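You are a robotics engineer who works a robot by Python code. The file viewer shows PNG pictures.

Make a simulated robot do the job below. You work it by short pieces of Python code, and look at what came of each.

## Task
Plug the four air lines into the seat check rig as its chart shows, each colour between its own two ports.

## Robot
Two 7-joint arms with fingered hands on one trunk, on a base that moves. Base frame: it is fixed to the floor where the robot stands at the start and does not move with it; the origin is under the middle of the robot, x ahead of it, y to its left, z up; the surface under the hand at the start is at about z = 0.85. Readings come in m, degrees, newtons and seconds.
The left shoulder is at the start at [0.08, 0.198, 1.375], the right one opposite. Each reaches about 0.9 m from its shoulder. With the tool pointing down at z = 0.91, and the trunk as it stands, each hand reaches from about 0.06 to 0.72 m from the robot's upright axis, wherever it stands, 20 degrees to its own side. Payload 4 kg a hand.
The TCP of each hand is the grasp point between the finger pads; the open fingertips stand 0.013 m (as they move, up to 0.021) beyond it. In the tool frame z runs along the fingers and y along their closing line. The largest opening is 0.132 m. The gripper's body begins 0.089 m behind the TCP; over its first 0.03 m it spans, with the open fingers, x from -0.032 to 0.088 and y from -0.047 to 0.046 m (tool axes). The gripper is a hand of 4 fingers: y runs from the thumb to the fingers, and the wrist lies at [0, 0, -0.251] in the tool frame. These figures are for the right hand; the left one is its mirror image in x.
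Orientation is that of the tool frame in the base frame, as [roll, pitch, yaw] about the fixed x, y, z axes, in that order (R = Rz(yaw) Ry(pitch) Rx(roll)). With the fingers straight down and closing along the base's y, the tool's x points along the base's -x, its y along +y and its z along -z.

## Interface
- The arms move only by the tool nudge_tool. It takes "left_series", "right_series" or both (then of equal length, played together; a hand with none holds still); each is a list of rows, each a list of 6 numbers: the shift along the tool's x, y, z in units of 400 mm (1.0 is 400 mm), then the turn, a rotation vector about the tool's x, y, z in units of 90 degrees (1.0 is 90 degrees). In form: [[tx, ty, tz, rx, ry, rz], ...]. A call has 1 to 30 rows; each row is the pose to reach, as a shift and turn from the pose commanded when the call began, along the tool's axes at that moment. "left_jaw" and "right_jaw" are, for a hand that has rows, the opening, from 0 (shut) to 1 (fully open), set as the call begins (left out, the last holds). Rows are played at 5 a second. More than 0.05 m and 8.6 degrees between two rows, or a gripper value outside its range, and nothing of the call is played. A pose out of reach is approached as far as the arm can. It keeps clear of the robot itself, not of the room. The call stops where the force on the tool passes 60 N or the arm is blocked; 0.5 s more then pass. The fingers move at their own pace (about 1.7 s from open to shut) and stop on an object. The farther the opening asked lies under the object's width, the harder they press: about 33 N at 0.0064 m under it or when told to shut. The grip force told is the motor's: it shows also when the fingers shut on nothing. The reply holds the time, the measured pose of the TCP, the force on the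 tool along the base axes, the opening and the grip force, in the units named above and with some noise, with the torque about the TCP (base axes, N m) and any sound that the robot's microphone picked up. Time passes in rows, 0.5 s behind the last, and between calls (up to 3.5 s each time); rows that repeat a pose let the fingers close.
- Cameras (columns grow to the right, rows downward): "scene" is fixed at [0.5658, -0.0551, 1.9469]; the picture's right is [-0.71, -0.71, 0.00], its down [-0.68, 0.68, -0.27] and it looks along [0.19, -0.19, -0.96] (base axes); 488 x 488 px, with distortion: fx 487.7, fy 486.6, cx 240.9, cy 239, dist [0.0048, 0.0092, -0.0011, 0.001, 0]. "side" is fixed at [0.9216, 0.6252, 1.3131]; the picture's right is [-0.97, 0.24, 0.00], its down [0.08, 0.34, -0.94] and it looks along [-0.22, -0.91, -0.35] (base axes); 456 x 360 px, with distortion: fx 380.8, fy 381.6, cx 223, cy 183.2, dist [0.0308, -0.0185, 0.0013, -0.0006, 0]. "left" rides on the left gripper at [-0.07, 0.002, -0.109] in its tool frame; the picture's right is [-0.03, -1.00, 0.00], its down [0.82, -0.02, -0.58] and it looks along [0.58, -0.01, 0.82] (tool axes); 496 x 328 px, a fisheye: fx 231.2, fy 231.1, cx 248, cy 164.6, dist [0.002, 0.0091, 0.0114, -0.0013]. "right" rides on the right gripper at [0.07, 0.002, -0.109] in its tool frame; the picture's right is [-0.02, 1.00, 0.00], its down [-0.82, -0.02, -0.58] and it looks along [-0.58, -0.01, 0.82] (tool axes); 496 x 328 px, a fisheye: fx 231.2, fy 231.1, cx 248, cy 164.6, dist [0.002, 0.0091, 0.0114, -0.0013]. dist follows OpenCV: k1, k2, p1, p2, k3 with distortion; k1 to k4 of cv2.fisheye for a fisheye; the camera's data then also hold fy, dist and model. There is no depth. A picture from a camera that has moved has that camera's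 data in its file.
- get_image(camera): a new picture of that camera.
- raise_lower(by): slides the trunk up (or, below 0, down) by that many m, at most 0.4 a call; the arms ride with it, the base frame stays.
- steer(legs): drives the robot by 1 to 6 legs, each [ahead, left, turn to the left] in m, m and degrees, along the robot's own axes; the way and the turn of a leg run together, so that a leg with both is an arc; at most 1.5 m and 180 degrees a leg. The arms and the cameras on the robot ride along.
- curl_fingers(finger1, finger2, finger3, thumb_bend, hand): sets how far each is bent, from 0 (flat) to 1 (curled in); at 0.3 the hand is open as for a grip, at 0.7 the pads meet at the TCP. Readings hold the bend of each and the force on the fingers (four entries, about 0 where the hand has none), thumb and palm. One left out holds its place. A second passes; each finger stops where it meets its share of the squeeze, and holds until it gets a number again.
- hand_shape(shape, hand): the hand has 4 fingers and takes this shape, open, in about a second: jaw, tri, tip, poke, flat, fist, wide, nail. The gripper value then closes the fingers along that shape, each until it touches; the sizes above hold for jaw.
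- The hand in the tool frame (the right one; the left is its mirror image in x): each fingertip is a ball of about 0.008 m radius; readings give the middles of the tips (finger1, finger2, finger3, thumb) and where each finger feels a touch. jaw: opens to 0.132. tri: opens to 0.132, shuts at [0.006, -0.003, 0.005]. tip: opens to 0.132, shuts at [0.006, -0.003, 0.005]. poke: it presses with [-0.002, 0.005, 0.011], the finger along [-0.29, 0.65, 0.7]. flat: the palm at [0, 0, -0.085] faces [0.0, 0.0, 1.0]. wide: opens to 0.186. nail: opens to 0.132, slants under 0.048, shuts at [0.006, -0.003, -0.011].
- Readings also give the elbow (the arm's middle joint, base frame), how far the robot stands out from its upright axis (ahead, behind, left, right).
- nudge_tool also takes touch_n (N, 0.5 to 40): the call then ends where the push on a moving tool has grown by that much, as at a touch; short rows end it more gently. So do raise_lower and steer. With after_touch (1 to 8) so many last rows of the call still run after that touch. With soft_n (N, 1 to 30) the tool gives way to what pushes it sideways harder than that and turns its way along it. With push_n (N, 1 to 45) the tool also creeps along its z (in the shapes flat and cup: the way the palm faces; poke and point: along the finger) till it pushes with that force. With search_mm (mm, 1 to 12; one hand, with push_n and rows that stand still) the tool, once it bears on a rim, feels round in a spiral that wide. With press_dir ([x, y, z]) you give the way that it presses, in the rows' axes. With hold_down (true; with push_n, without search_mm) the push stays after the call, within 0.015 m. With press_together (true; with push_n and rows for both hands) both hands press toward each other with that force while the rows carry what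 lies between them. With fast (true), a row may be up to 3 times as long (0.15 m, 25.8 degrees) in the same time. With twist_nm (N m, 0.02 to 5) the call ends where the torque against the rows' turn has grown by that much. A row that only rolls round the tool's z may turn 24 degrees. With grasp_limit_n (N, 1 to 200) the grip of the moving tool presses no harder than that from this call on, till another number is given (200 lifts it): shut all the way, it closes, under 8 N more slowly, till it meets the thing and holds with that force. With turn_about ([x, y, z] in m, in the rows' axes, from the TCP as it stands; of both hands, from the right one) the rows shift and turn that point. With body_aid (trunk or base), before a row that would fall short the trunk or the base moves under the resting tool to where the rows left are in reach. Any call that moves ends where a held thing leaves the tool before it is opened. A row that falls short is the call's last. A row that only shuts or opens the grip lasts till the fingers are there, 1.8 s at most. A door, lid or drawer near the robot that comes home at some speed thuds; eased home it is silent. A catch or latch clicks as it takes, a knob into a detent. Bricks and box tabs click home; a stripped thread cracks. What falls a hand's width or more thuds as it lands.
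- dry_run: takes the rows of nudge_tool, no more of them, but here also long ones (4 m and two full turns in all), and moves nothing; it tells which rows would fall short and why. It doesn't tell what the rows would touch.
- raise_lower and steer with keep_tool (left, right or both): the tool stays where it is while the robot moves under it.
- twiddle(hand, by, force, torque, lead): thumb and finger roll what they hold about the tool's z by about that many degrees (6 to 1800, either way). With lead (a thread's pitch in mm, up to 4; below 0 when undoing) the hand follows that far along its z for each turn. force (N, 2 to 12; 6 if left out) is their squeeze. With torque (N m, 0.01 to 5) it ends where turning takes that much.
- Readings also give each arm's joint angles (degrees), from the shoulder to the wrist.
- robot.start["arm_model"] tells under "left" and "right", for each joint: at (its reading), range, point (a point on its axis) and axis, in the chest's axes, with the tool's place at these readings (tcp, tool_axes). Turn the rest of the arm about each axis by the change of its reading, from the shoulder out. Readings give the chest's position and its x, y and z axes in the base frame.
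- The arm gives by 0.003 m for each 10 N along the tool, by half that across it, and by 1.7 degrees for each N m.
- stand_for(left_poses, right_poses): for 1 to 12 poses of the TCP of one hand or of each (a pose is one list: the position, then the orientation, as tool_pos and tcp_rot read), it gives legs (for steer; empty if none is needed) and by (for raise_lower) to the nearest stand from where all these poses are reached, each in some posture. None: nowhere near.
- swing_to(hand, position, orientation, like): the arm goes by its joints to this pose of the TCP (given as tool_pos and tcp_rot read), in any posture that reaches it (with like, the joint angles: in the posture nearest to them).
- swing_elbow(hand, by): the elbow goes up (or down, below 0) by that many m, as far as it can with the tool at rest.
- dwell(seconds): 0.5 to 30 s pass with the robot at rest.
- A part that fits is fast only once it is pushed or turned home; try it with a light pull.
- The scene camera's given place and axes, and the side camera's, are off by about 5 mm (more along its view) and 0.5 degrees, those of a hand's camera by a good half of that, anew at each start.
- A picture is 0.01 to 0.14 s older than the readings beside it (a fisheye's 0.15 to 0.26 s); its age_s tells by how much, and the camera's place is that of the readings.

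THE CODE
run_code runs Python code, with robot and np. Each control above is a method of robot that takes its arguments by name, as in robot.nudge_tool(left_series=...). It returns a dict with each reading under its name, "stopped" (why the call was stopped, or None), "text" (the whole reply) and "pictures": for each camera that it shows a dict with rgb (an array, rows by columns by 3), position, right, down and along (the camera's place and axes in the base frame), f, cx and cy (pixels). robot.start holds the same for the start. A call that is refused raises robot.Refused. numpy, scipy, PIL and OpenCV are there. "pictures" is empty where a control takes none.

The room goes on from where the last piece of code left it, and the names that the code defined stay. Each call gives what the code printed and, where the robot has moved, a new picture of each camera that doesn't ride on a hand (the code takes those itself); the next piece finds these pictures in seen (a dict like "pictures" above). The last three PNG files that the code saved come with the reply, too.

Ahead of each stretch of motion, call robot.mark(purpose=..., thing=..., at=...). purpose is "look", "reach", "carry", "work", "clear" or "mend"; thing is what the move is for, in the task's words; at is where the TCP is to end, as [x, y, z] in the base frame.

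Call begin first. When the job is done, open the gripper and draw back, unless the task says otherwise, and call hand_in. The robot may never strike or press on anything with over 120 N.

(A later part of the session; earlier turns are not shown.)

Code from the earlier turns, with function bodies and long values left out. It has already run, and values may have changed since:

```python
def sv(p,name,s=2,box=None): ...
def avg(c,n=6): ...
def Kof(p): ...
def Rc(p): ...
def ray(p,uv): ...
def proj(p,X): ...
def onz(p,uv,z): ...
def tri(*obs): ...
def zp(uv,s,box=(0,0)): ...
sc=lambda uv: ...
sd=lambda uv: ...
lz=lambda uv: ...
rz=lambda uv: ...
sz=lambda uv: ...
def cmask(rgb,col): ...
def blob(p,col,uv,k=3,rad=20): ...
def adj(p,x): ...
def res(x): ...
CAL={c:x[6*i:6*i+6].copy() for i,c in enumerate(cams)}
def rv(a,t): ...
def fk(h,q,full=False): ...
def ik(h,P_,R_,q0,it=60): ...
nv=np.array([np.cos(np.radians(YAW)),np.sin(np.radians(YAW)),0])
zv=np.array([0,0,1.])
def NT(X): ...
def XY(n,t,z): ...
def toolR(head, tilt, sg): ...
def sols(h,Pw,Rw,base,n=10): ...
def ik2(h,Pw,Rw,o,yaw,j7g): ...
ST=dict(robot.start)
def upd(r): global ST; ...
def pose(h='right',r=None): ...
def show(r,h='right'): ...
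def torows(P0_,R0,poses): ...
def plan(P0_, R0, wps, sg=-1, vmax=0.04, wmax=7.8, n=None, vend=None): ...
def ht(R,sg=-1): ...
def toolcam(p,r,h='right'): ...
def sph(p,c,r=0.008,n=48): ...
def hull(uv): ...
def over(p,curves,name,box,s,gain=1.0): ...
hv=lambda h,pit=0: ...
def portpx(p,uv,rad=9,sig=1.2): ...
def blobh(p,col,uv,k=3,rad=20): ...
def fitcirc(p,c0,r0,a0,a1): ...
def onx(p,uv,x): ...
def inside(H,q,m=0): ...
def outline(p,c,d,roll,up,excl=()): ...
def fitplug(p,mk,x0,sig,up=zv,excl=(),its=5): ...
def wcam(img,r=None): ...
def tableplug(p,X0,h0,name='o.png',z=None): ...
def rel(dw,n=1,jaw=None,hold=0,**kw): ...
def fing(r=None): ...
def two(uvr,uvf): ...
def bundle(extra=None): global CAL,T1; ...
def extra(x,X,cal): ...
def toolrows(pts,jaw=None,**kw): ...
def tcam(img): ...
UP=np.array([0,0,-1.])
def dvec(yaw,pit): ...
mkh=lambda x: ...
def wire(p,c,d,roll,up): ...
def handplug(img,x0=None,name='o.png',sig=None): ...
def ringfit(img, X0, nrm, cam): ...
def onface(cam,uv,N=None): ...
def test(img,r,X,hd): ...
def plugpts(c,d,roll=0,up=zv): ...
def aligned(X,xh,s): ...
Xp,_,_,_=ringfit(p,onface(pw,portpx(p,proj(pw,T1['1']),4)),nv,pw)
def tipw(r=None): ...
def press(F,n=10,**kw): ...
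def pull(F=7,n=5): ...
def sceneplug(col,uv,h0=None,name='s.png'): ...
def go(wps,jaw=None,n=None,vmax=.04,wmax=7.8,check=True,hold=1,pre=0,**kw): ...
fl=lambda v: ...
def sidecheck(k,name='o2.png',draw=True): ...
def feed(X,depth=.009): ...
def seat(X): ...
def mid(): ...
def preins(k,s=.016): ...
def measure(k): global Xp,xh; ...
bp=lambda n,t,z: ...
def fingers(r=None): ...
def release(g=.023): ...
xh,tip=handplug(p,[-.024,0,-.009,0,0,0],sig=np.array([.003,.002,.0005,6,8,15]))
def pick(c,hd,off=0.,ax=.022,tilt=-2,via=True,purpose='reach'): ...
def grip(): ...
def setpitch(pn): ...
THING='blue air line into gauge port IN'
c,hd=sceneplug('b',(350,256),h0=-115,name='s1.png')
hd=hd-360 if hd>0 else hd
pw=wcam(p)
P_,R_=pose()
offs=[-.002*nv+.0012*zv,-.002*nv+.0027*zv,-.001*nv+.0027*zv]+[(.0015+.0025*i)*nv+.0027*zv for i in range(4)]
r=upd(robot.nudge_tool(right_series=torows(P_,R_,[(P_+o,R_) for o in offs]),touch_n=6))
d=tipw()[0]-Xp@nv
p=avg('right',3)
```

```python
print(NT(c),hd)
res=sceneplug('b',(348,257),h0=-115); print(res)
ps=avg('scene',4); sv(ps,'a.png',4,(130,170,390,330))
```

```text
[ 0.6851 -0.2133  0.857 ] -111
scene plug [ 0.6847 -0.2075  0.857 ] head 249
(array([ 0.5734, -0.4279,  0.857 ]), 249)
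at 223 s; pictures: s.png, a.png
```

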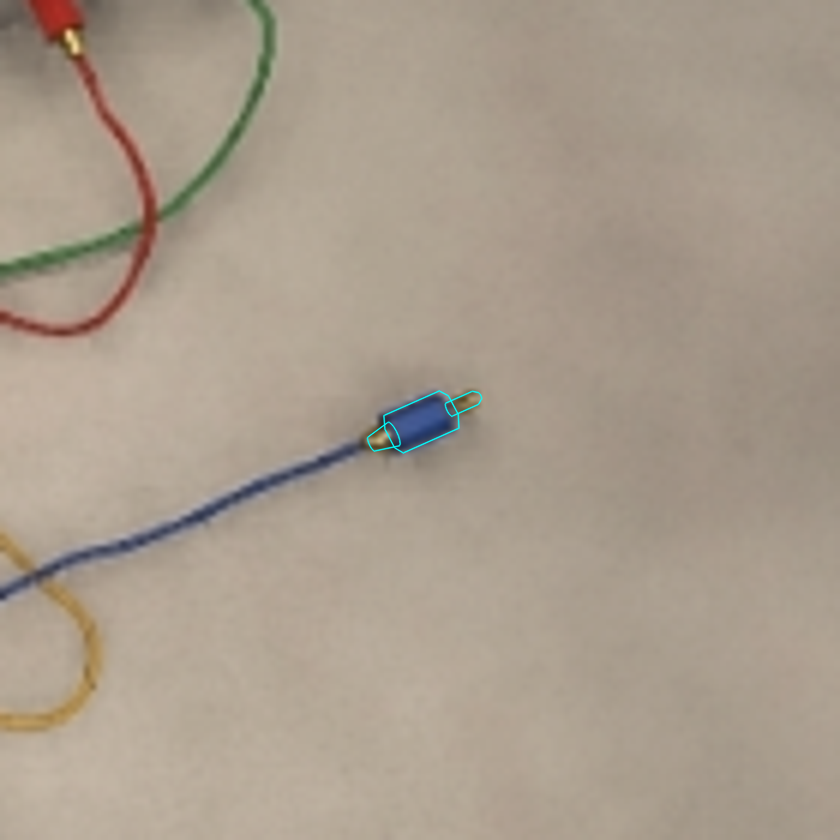

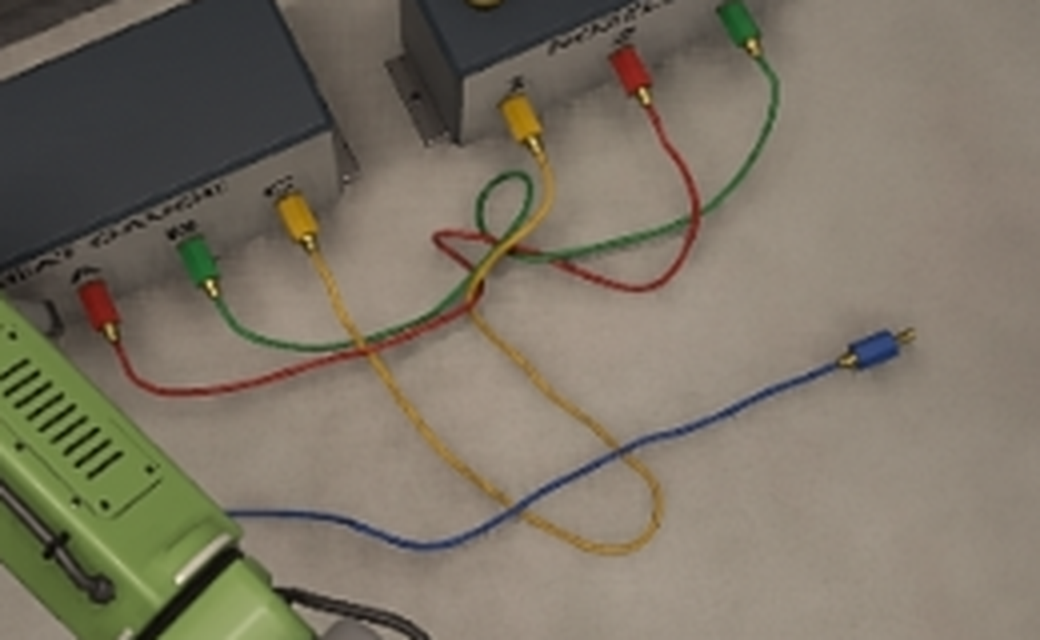

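```python
c,hd=res; hd-=360
release()
P_,R_=pose(); h0,t0=ht(R_); print(h0,t0)
G=c-.022*hv(hd); G[2]=.884
THING='second plug of the blue air line'
robot.mark(purpose='reach',thing=THING,at=fl(G))
r=go([(P_+.03*zv-.006*nv,h0,t0),(XY(.825,.19,.95),h0-12,-1),(XY(.77,.02,.955),h0-45,-1),(XY(.715,-.13,.935),hd+20,-2),(G+.02*zv-.008*hv(hd),hd+6,-2),(G,hd,-2)])
if r['stopped'] is None:
    p=avg('right',3); c,hd=tableplug(wcam(p),c,hd,z=.857); sv(p,'right.png',2)
```

```text
t 226.4 stopped None | NT [0.861  0.2695 0.8891] rot [-179.9, -1.9, 158.8] F(NTz) [ 3.7  5.4 -1.3] gap 0.0253 grip 0.0 q [-1.7, 3.9, 60.9, 31.0, 41.9, -120.5, -25.9]
   {"right joints allow a turn about the tool's z of": [200.0, -160.0], 'stops so far': 2}
{'torque': [-0.02, 0.07, 0.0], 'finger_gap': 0.0253, 'bend': [0.68, 0.68, 0.67, 0.52], 'finger forces': [0.1, 0.0, 1.5, 0.0, 0.1, 0.0], 'fingertips': [[0.0178, 0.0207, -0.0107], [-0.0184, 0.0202, -0.0104], [-0.0174, -0.0215, -0.0108], [0.0174, -0.0206, -0.0106]], 'touch': [None, None, [-0.0166, -0.0149, -0.011], None]}
-21.196684478798282 -1.900005780321764
18 rows t 230.4 stopped None | NT [ 0.6789 -0.1874  0.8831] rot [-179.7, -1.8, 68.7] F(NTz) [0.1 0.  0. ] gap 0.0242 grip 0.1 q [67.1, -27.3, 82.9, 40.7, 42.4, -120.8, -4.3]
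   {"right joints allow a turn about the tool's z of": [180.0, -190.0], 'heard': 'pop', 'stops so far': 2}
plug [ 0.6874 -0.205   0.857 ] head -106.4 sd [0.0002 0.0002 0.6958] 14 0.52
at 230 s; pictures: scene, side, o.png, right.png
```

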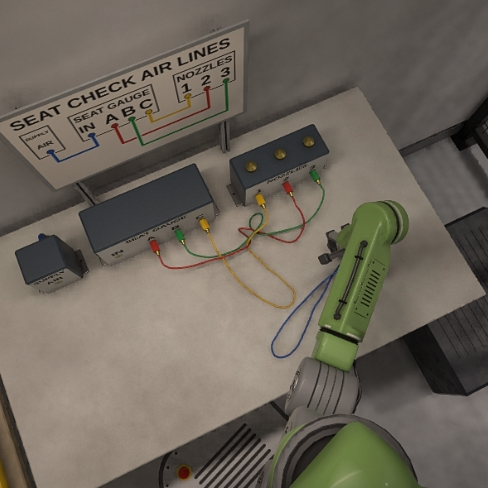

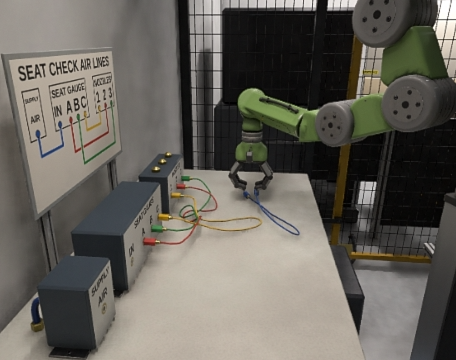

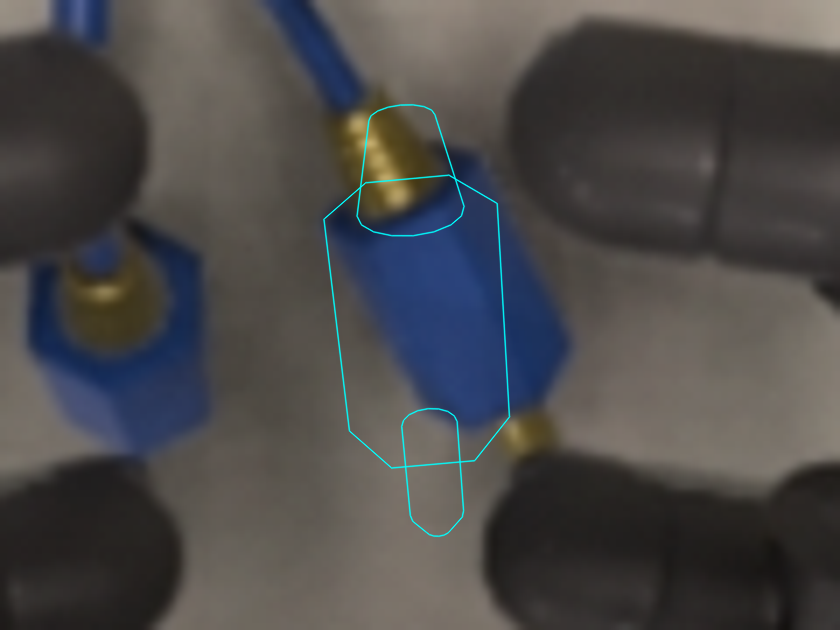

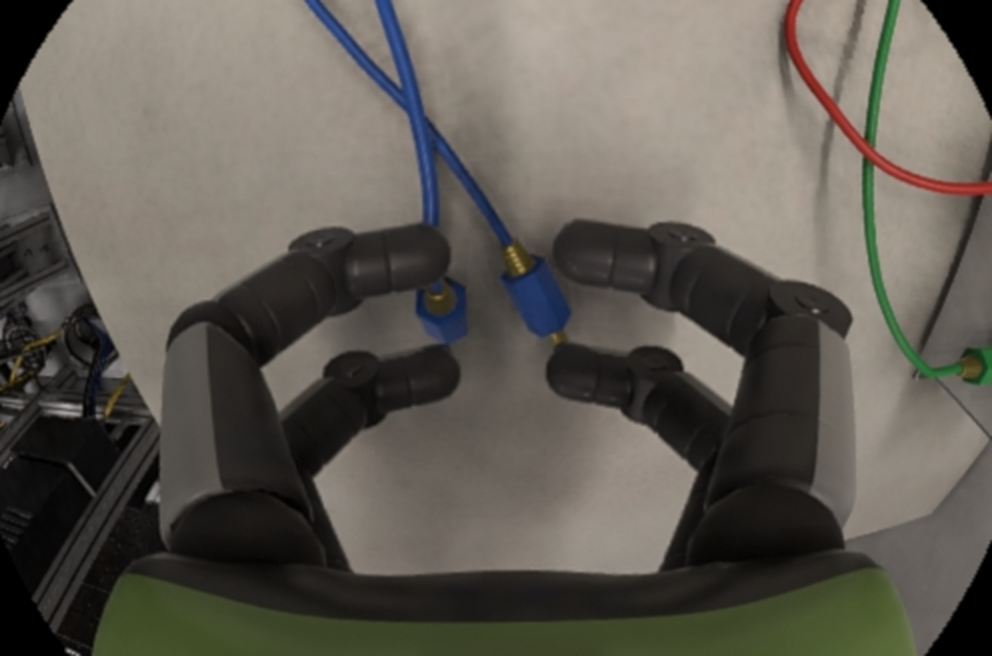

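```python
fing(); print(ST['text'])
p=avg('right',4); sv(p,'a.png',6,(170,70,310,210))
ps=avg('side',6); sv(ps,'b.png',9,(210,150,310,250))
ps=avg('scene',6); sv(ps,'c.png',6,(250,200,420,370))
```

```text
{'torque': [0.01, -0.04, 0.03], 'finger_gap': 0.0242, 'bend': [0.68, 0.68, 0.68, 0.53], 'finger forces': [0.0, 0.0, 0.0, 0.0, 0.1, 0.1], 'fingertips': [[0.0178, 0.0207, -0.0107], [-0.0184, 0.0202, -0.0104], [-0.0184, -0.0206, -0.0108], [0.0179, -0.0193, -0.0113]], 'touch': [None, None, [-0.0166, -0.0149, -0.011], None]}
t: 230.4
left_tool_pos: [0.6662, 0.508, 0.9641]
left_tcp_rot: [-179.9, 7.9, -124.8]
left_ft_force: [0.3, -0.2, 0.4]
left_torque: [-0.04, 0.0, -0.01]
left_finger_gap: 0.1319
left_grasp_force: 0.1
left_shape: jaw
left_bend: [0.3, 0.3, 0.3, 0.3]
left_finger forces: [0.0, 0.0, 0.0, 0.0, 0.0, 0.0]
left_fingertips: [[-0.0177, 0.0741, 0.0043], [0.0179, 0.0742, 0.0051], [0.018, -0.0741, 0.0057], [-0.018, -0.0747, 0.0051]]
left_joint angles: [32.3, -36.3, 56.4, 104.0, 107.4, 158.7, -138.1]
left_elbow: [0.4133, 0.335, 1.0706]
right_tool_pos: [0.5748, -0.407, 0.8831]
right_tcp_rot: [-179.7, -1.8, 68.7]
right_ft_force: [0.1, 0.0, 0.0]
right_torque: [0.01, -0.04, 0.03]
right_finger_gap: 0.0242
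right_grasp_force: 0.1
right_shape: nail
right_bend: [0.68, 0.68, 0.68, 0.53]
right_finger forces: [0.0, 0.0, 0.0, 0.0, 0.1, 0.1]
right_fingertips: [[0.0178, 0.0207, -0.0107], [-0.0184, 0.0202, -0.0104], [-0.0184, -0.0206, -0.0108], [0.0179, -0.0193, -0.0113]]
right_joint angles: [67.1, -27.3, 82.9, 40.7, 42.4, -120.8, -4.3]
right_elbow: [0.4519, -0.1308, 1.1418]
right joints allow a turn about the tool's z of: [180.0, -190.0]
trunk travel left (down, up): [-0.762, 0.078]
robot x, y, heading: [0.3422, 0.1383, 0.0]
stands out: [0.41, 0.275, 0.437, 0.616]
chest position: [0.3412, 0.1409, 1.3523]
chest axes: [[1.0, -0.0002, -0.0008], [0.0002, 1.0, 0.0005], [0.0008, -0.0005, 1.0]]
heard: pop
stops so far: 2
at 230 s; pictures: a.png, b.png, c.png
```

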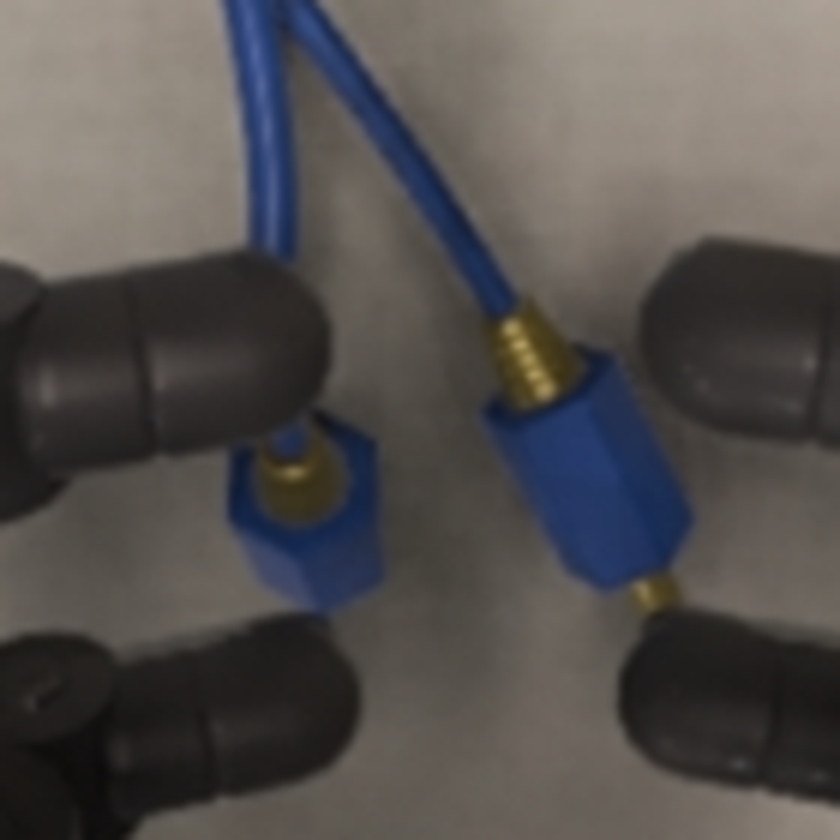

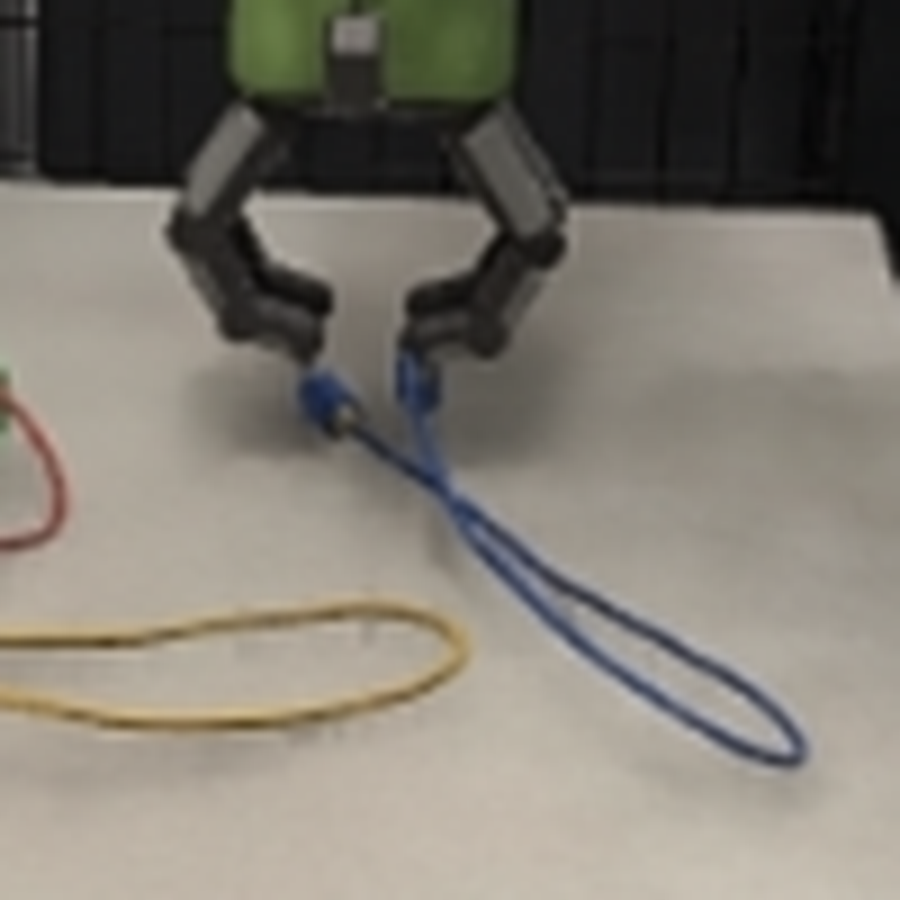

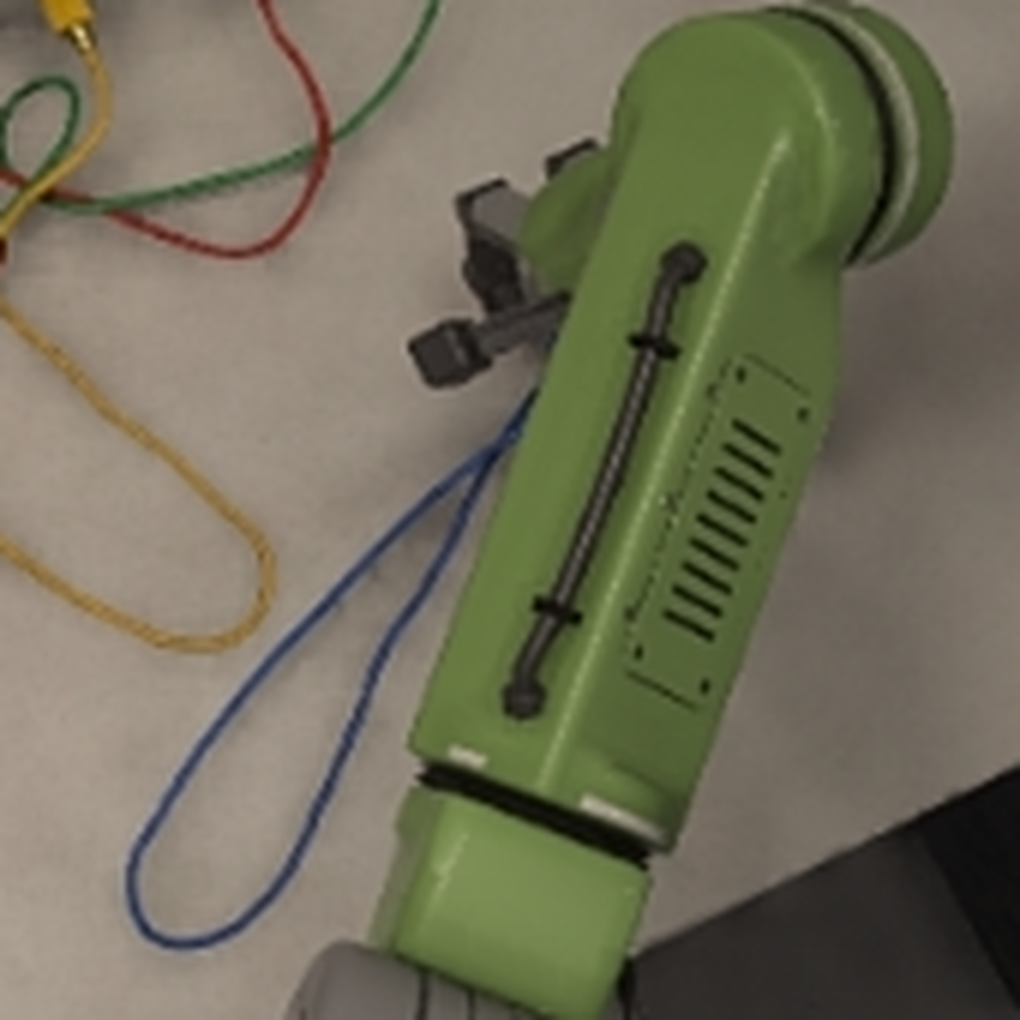

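```python
P_,R_=pose(); h0,t0=ht(R_)
THING='first plug of the blue air line'
dw=-.012*hv(h0)-.008*zv
robot.mark(purpose='mend',thing=THING,at=fl(P_+dw))
r=rel(dw,n=6,jaw=.125,hold=1); fing()
p=avg('right',3); sv(p,'right.png',2)
ps=avg('side',6); sv(ps,'b.png',9,(210,150,310,250))
```

```text
t 232.0 stopped None | NT [ 0.6784 -0.1755  0.8766] rot [-179.6, -1.7, 68.7] F(NTz) [ 0.  -0.1 -0.4] gap 0.1238 grip 0.0 q [65.8, -29.7, 82.9, 42.2, 41.6, -119.4, -3.9]
   {"right joints allow a turn about the tool's z of": [180.0, -180.0], 'stops so far': 2}
{'torque': [-0.03, -0.01, 0.02], 'finger_gap': 0.1238, 'bend': [0.32, 0.32, 0.32, 0.33], 'finger forces': [0.0, 0.0, 0.1, 0.1, 0.0, 0.0], 'fingertips': [[0.0177, 0.0696, 0.0048], [-0.0186, 0.07, 0.0045], [-0.0174, -0.0715, 0.0046], [0.0172, -0.0716, 0.0047]], 'touch': [None, None, [-0.0166, -0.0149, -0.011], None]}
at 232 s; pictures: scene, side, right.png, b.png
```

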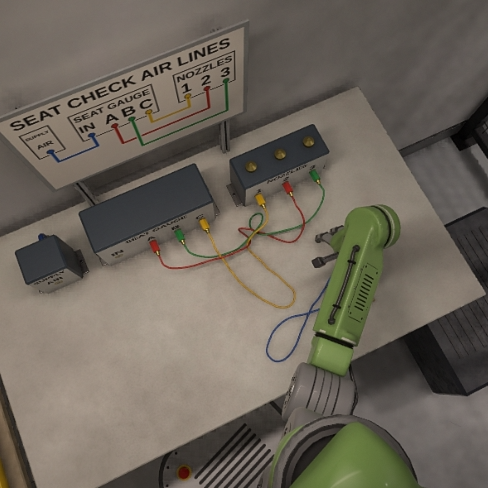

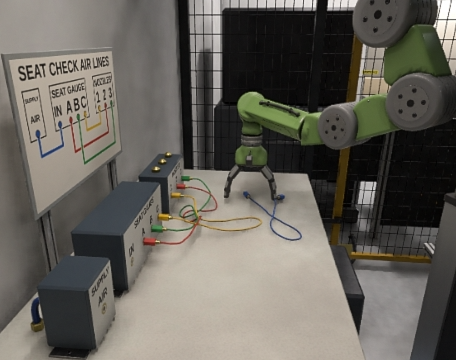

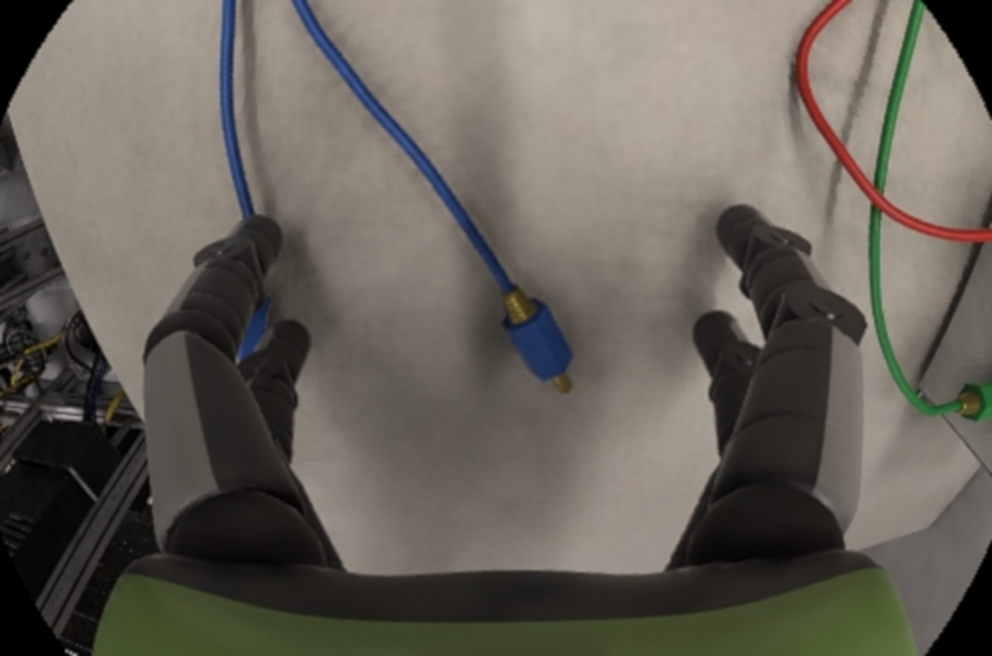

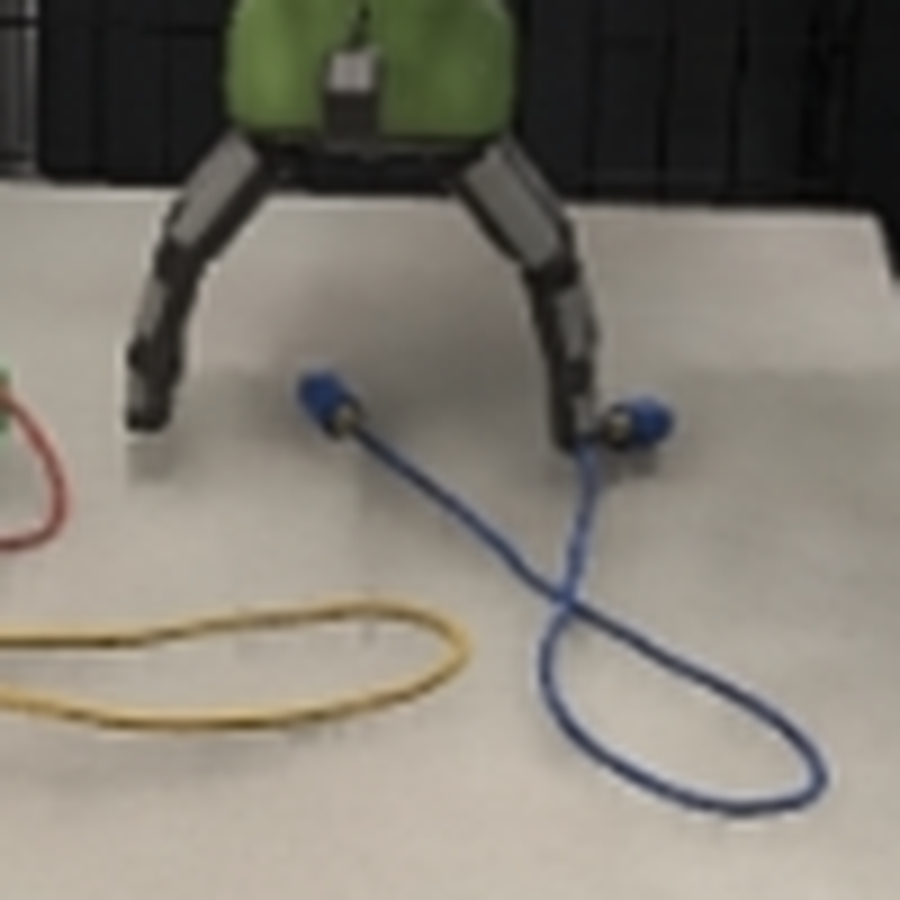

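```python
p0=avg('side',6)
r=upd(robot.hand_shape(shape='jaw',hand='right')); show(r); fing()
p=avg('right',3); sv(p,'right.png',2)
ps=avg('side',6); sv(ps,'b.png',18,(250,175,300,225)); sv(p0,'a.png',18,(250,175,300,225))
```

```text
t 232.9 stopped None | NT [ 0.6786 -0.1756  0.8766] rot [-179.6, -1.7, 68.7] F(NTz) [ 0.3 -0.4 -0.6] gap 0.1312 grip 0.0 q [65.8, -29.7, 82.9, 42.2, 41.6, -119.4, -3.9]
   {'stops so far': 2}
{'torque': [-0.03, -0.02, 0.02], 'finger_gap': 0.1312, 'bend': [0.3, 0.3, 0.3, 0.31], 'finger forces': [0.0, 0.0, 0.1, 0.0, 0.1, 0.1], 'fingertips': [[0.0184, 0.0738, 0.0045], [-0.018, 0.0741, 0.0055], [-0.0178, -0.0738, 0.0054], [0.0182, -0.074, 0.0051]], 'touch': [None, None, [-0.0166, -0.0149, -0.011], None]}
at 233 s; pictures: scene, side, right.png, b.png, a.png
```

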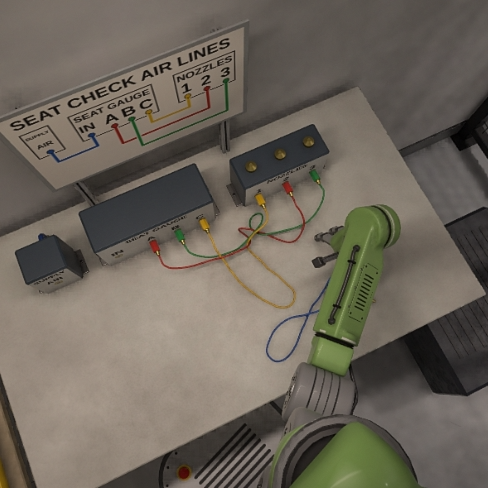

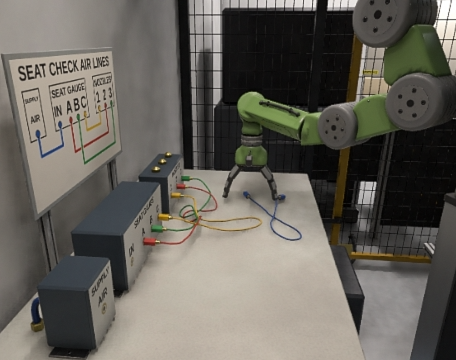

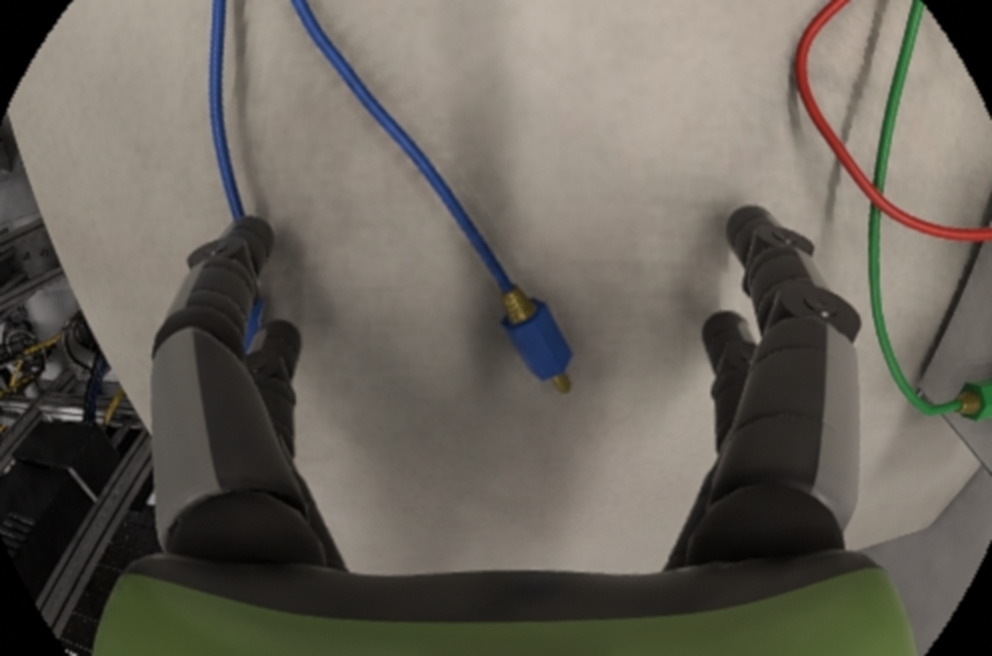

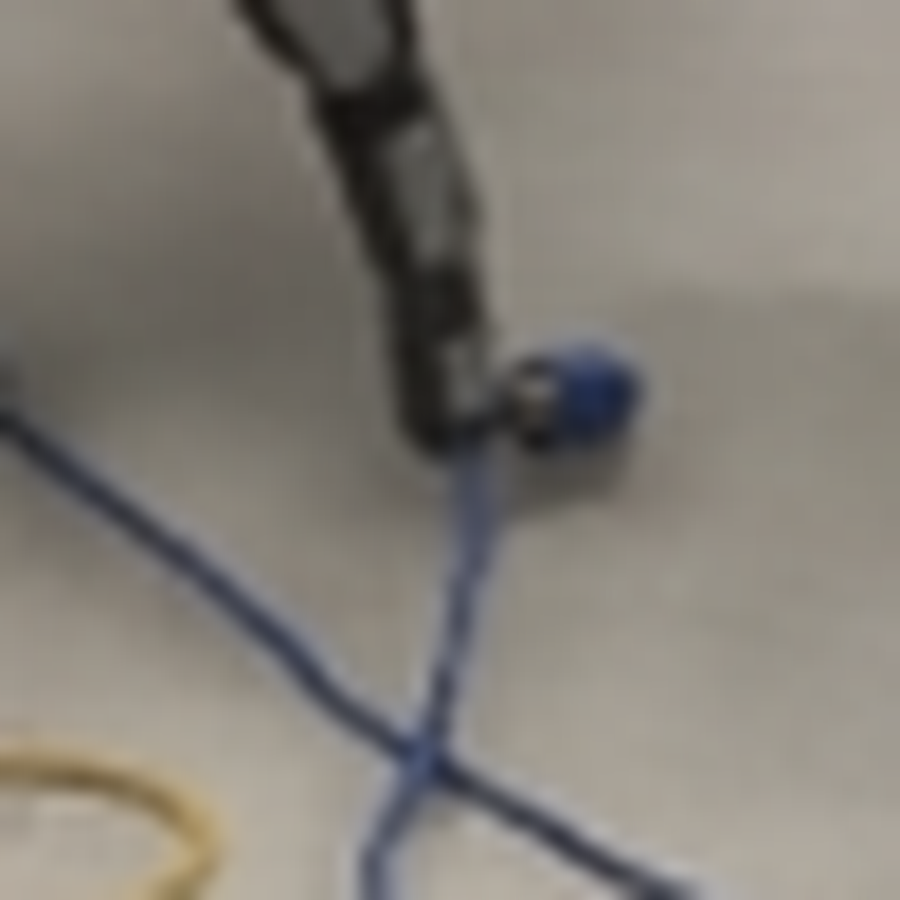

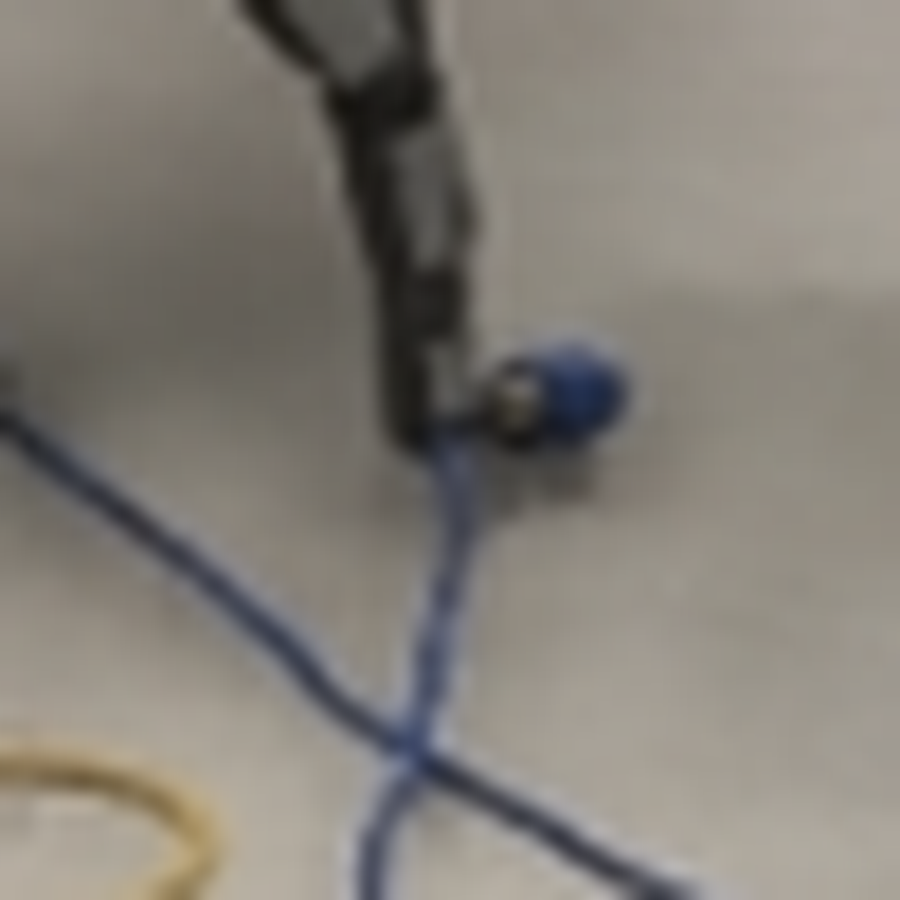

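```python
pa=adj(seen['scene'],CAL['scene'])
print('table edge',NT(onz(pa,np.array([483.,298.]),.85)),NT(onz(pa,np.array([200.,417.]),.85)))
r=upd(robot.hand_shape(shape='nail',hand='right'))
P_,R_=pose(); h0,t0=ht(R_)
E=P_+.018*hv(h0)-.072*hv(h0+90); E[2]=.889
print(NT(E))
robot.mark(purpose='mend',thing=THING,at=fl(E))
r=go([(E,h0,-2)],jaw=.034,vmax=.014,hold=1); fing()
p=avg('right',3); sv(p,'right.png',2); sv(p,'a.png',6,(170,70,310,210))
ps=avg('side',6); sv(ps,'b.png',9,(230,150,330,250))
```

```text
table edge [ 0.4719 -0.4384  0.85  ] [0.5117 0.2444 0.85  ]
[ 0.6061 -0.1917  0.889 ]
9 rows t 236.1 stopped None | NT [ 0.6072 -0.192   0.8887] rot [179.7, -2.2, 68.8] F(NTz) [-0.3 -0.1 -0.4] gap 0.0411 grip 0.0 q [76.7, -39.2, 85.7, 51.4, 44.5, -123.6, -12.2]
   {"right joints allow a turn about the tool's z of": [180.0, -190.0], 'stops so far': 2}
{'torque': [-0.02, 0.04, 0.0], 'finger_gap': 0.0411, 'bend': [0.65, 0.65, 0.65, 0.45], 'finger forces': [0.0, 0.1, 0.0, 0.0, 0.0, 0.0], 'fingertips': [[0.0181, 0.0243, -0.0113], [-0.0176, 0.024, -0.011], [-0.0176, -0.0241, -0.0108], [0.0181, -0.029, -0.01]], 'touch': [None, None, [-0.0166, -0.0149, -0.011], None]}
at 236 s; pictures: scene, side, right.png, a.png, b.png
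```

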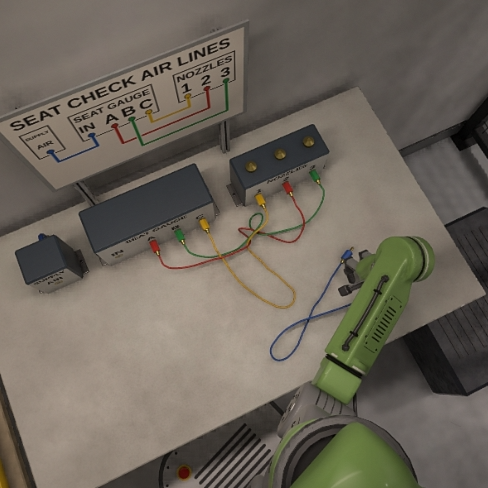

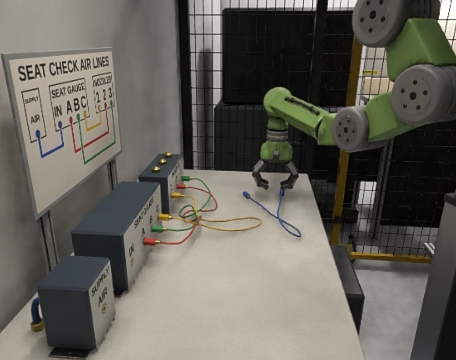

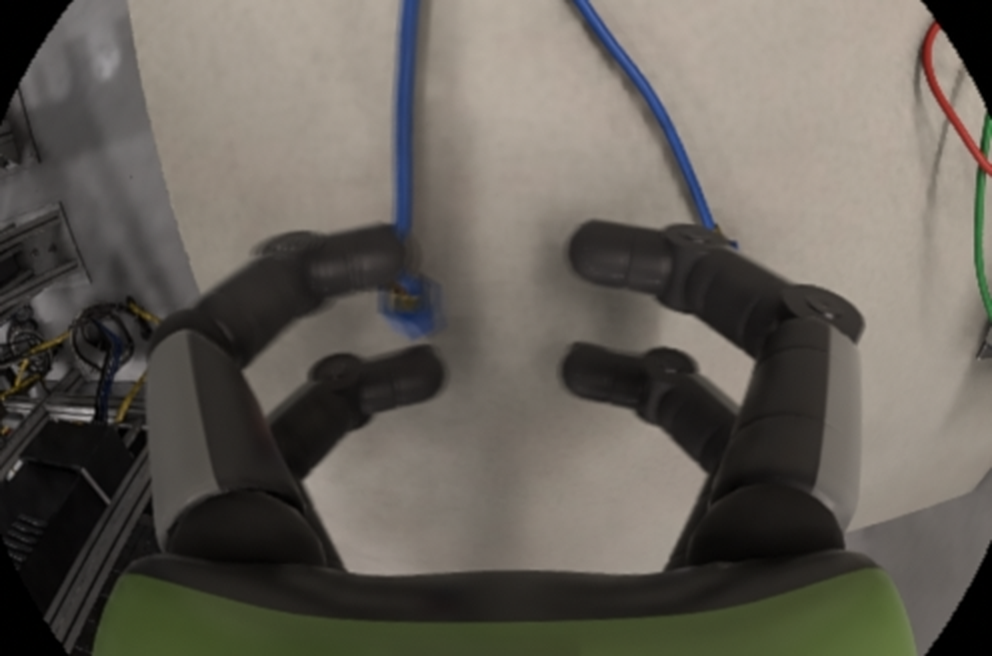

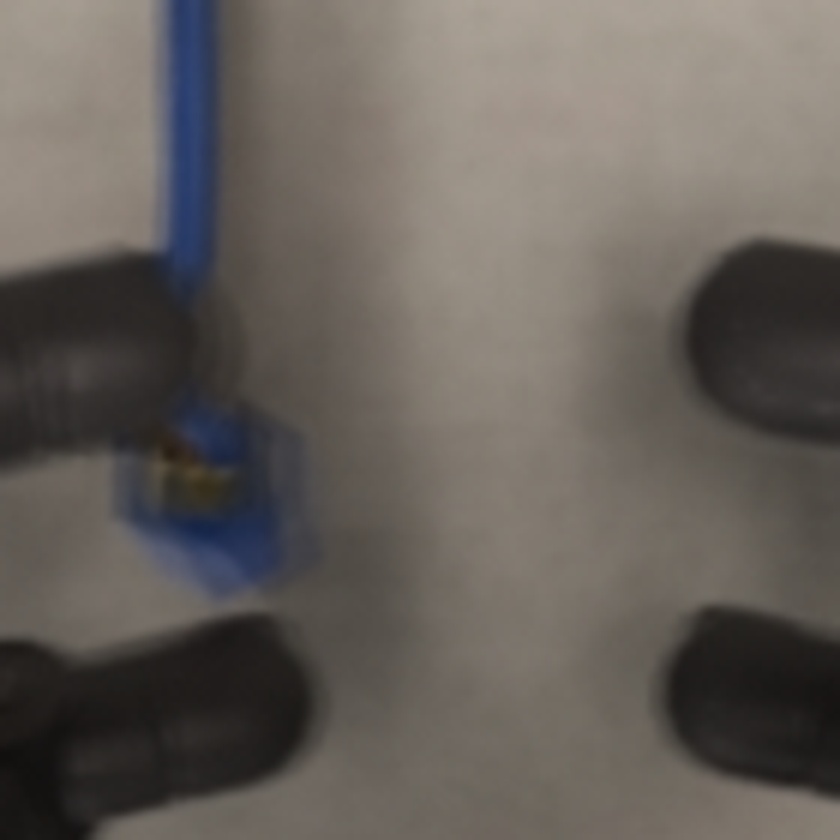

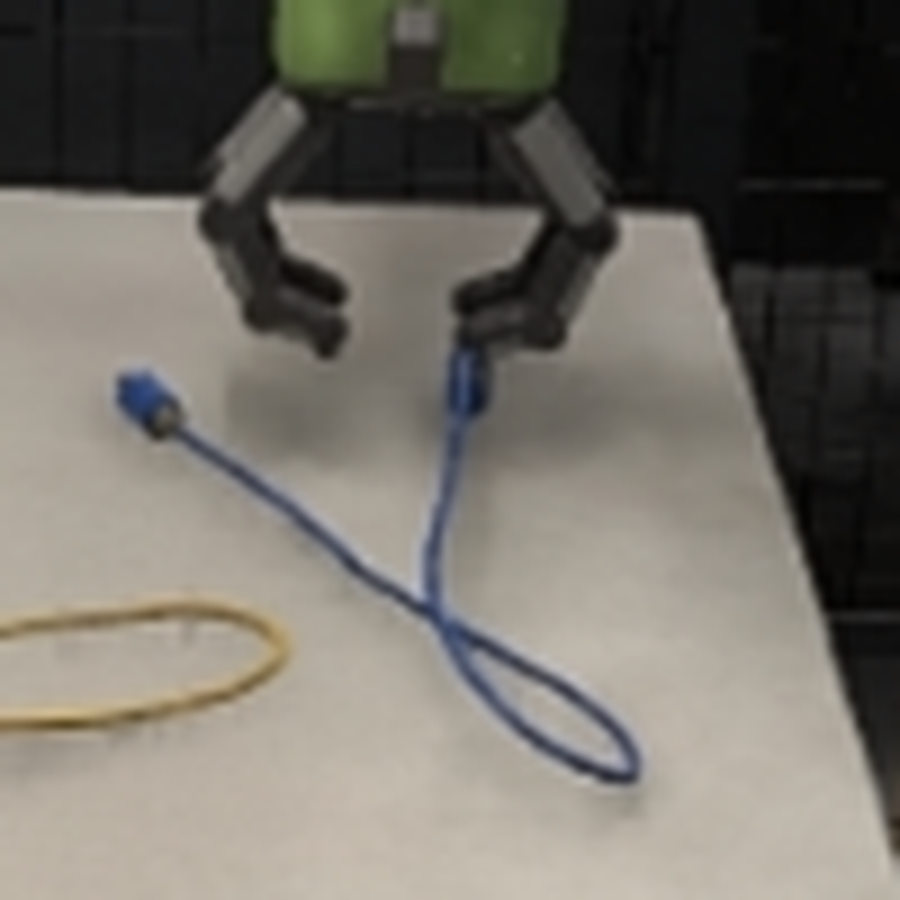

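```python
P_,R_=pose(); h0,t0=ht(R_)
E=P_-.020*hv(h0)-.022*hv(h0+90); E[2]=.857
robot.mark(purpose='mend',thing=THING,at=fl(E))
r=go([(P_-.012*hv(h0)-.011*hv(h0+90)-.016*zv,h0,-2),(E,h0,-2)],vmax=.007,hold=0,touch_n=5); fing()
p=avg('right',3); sv(p,'right.png',2); sv(p,'a.png',6,(170,70,310,230))
ps=avg('side',6); sv(ps,'b.png',9,(230,150,330,250))
```

```text
9 rows t 239.2 stopped stopped in row 9 (right hand): the force on the tool changed by as much as was asked; the commanded pose now lies on the row's line, as far along as the tool got | NT [ 0.5872 -0.1724  0.8631] rot [179.9, -1.6, 68.8] F(NTz) [ 1.2 -0.   4.9] gap 0.0331 grip 0.1 q [77.5, -44.9, 82.8, 56.9, 40.9, -118.3, -16.2]
   {"right joints allow a turn about the tool's z of": [190.0, -170.0], 'stops so far': 2, 'stopped in row 9 (right hand)': "the force on the tool changed by as much as was asked; the commanded pose now lies on the row's line, as far along as the tool got"}
{'torque': [-0.12, 0.13, 0.05], 'finger_gap': 0.0331, 'bend': [0.64, 0.64, 0.66, 0.49], 'finger forces': [0.0, 0.0, 6.9, 0.0, 0.0, 0.0], 'fingertips': [[0.0178, 0.0248, -0.0112], [-0.0177, 0.0256, -0.0108], [-0.0176, -0.0241, -0.0108], [0.018, -0.0252, -0.0098]], 'touch': [None, None, [-0.0208, -0.022, -0.004], None]}
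at 241 s; pictures: scene, side, right.png, a.png, b.png
```

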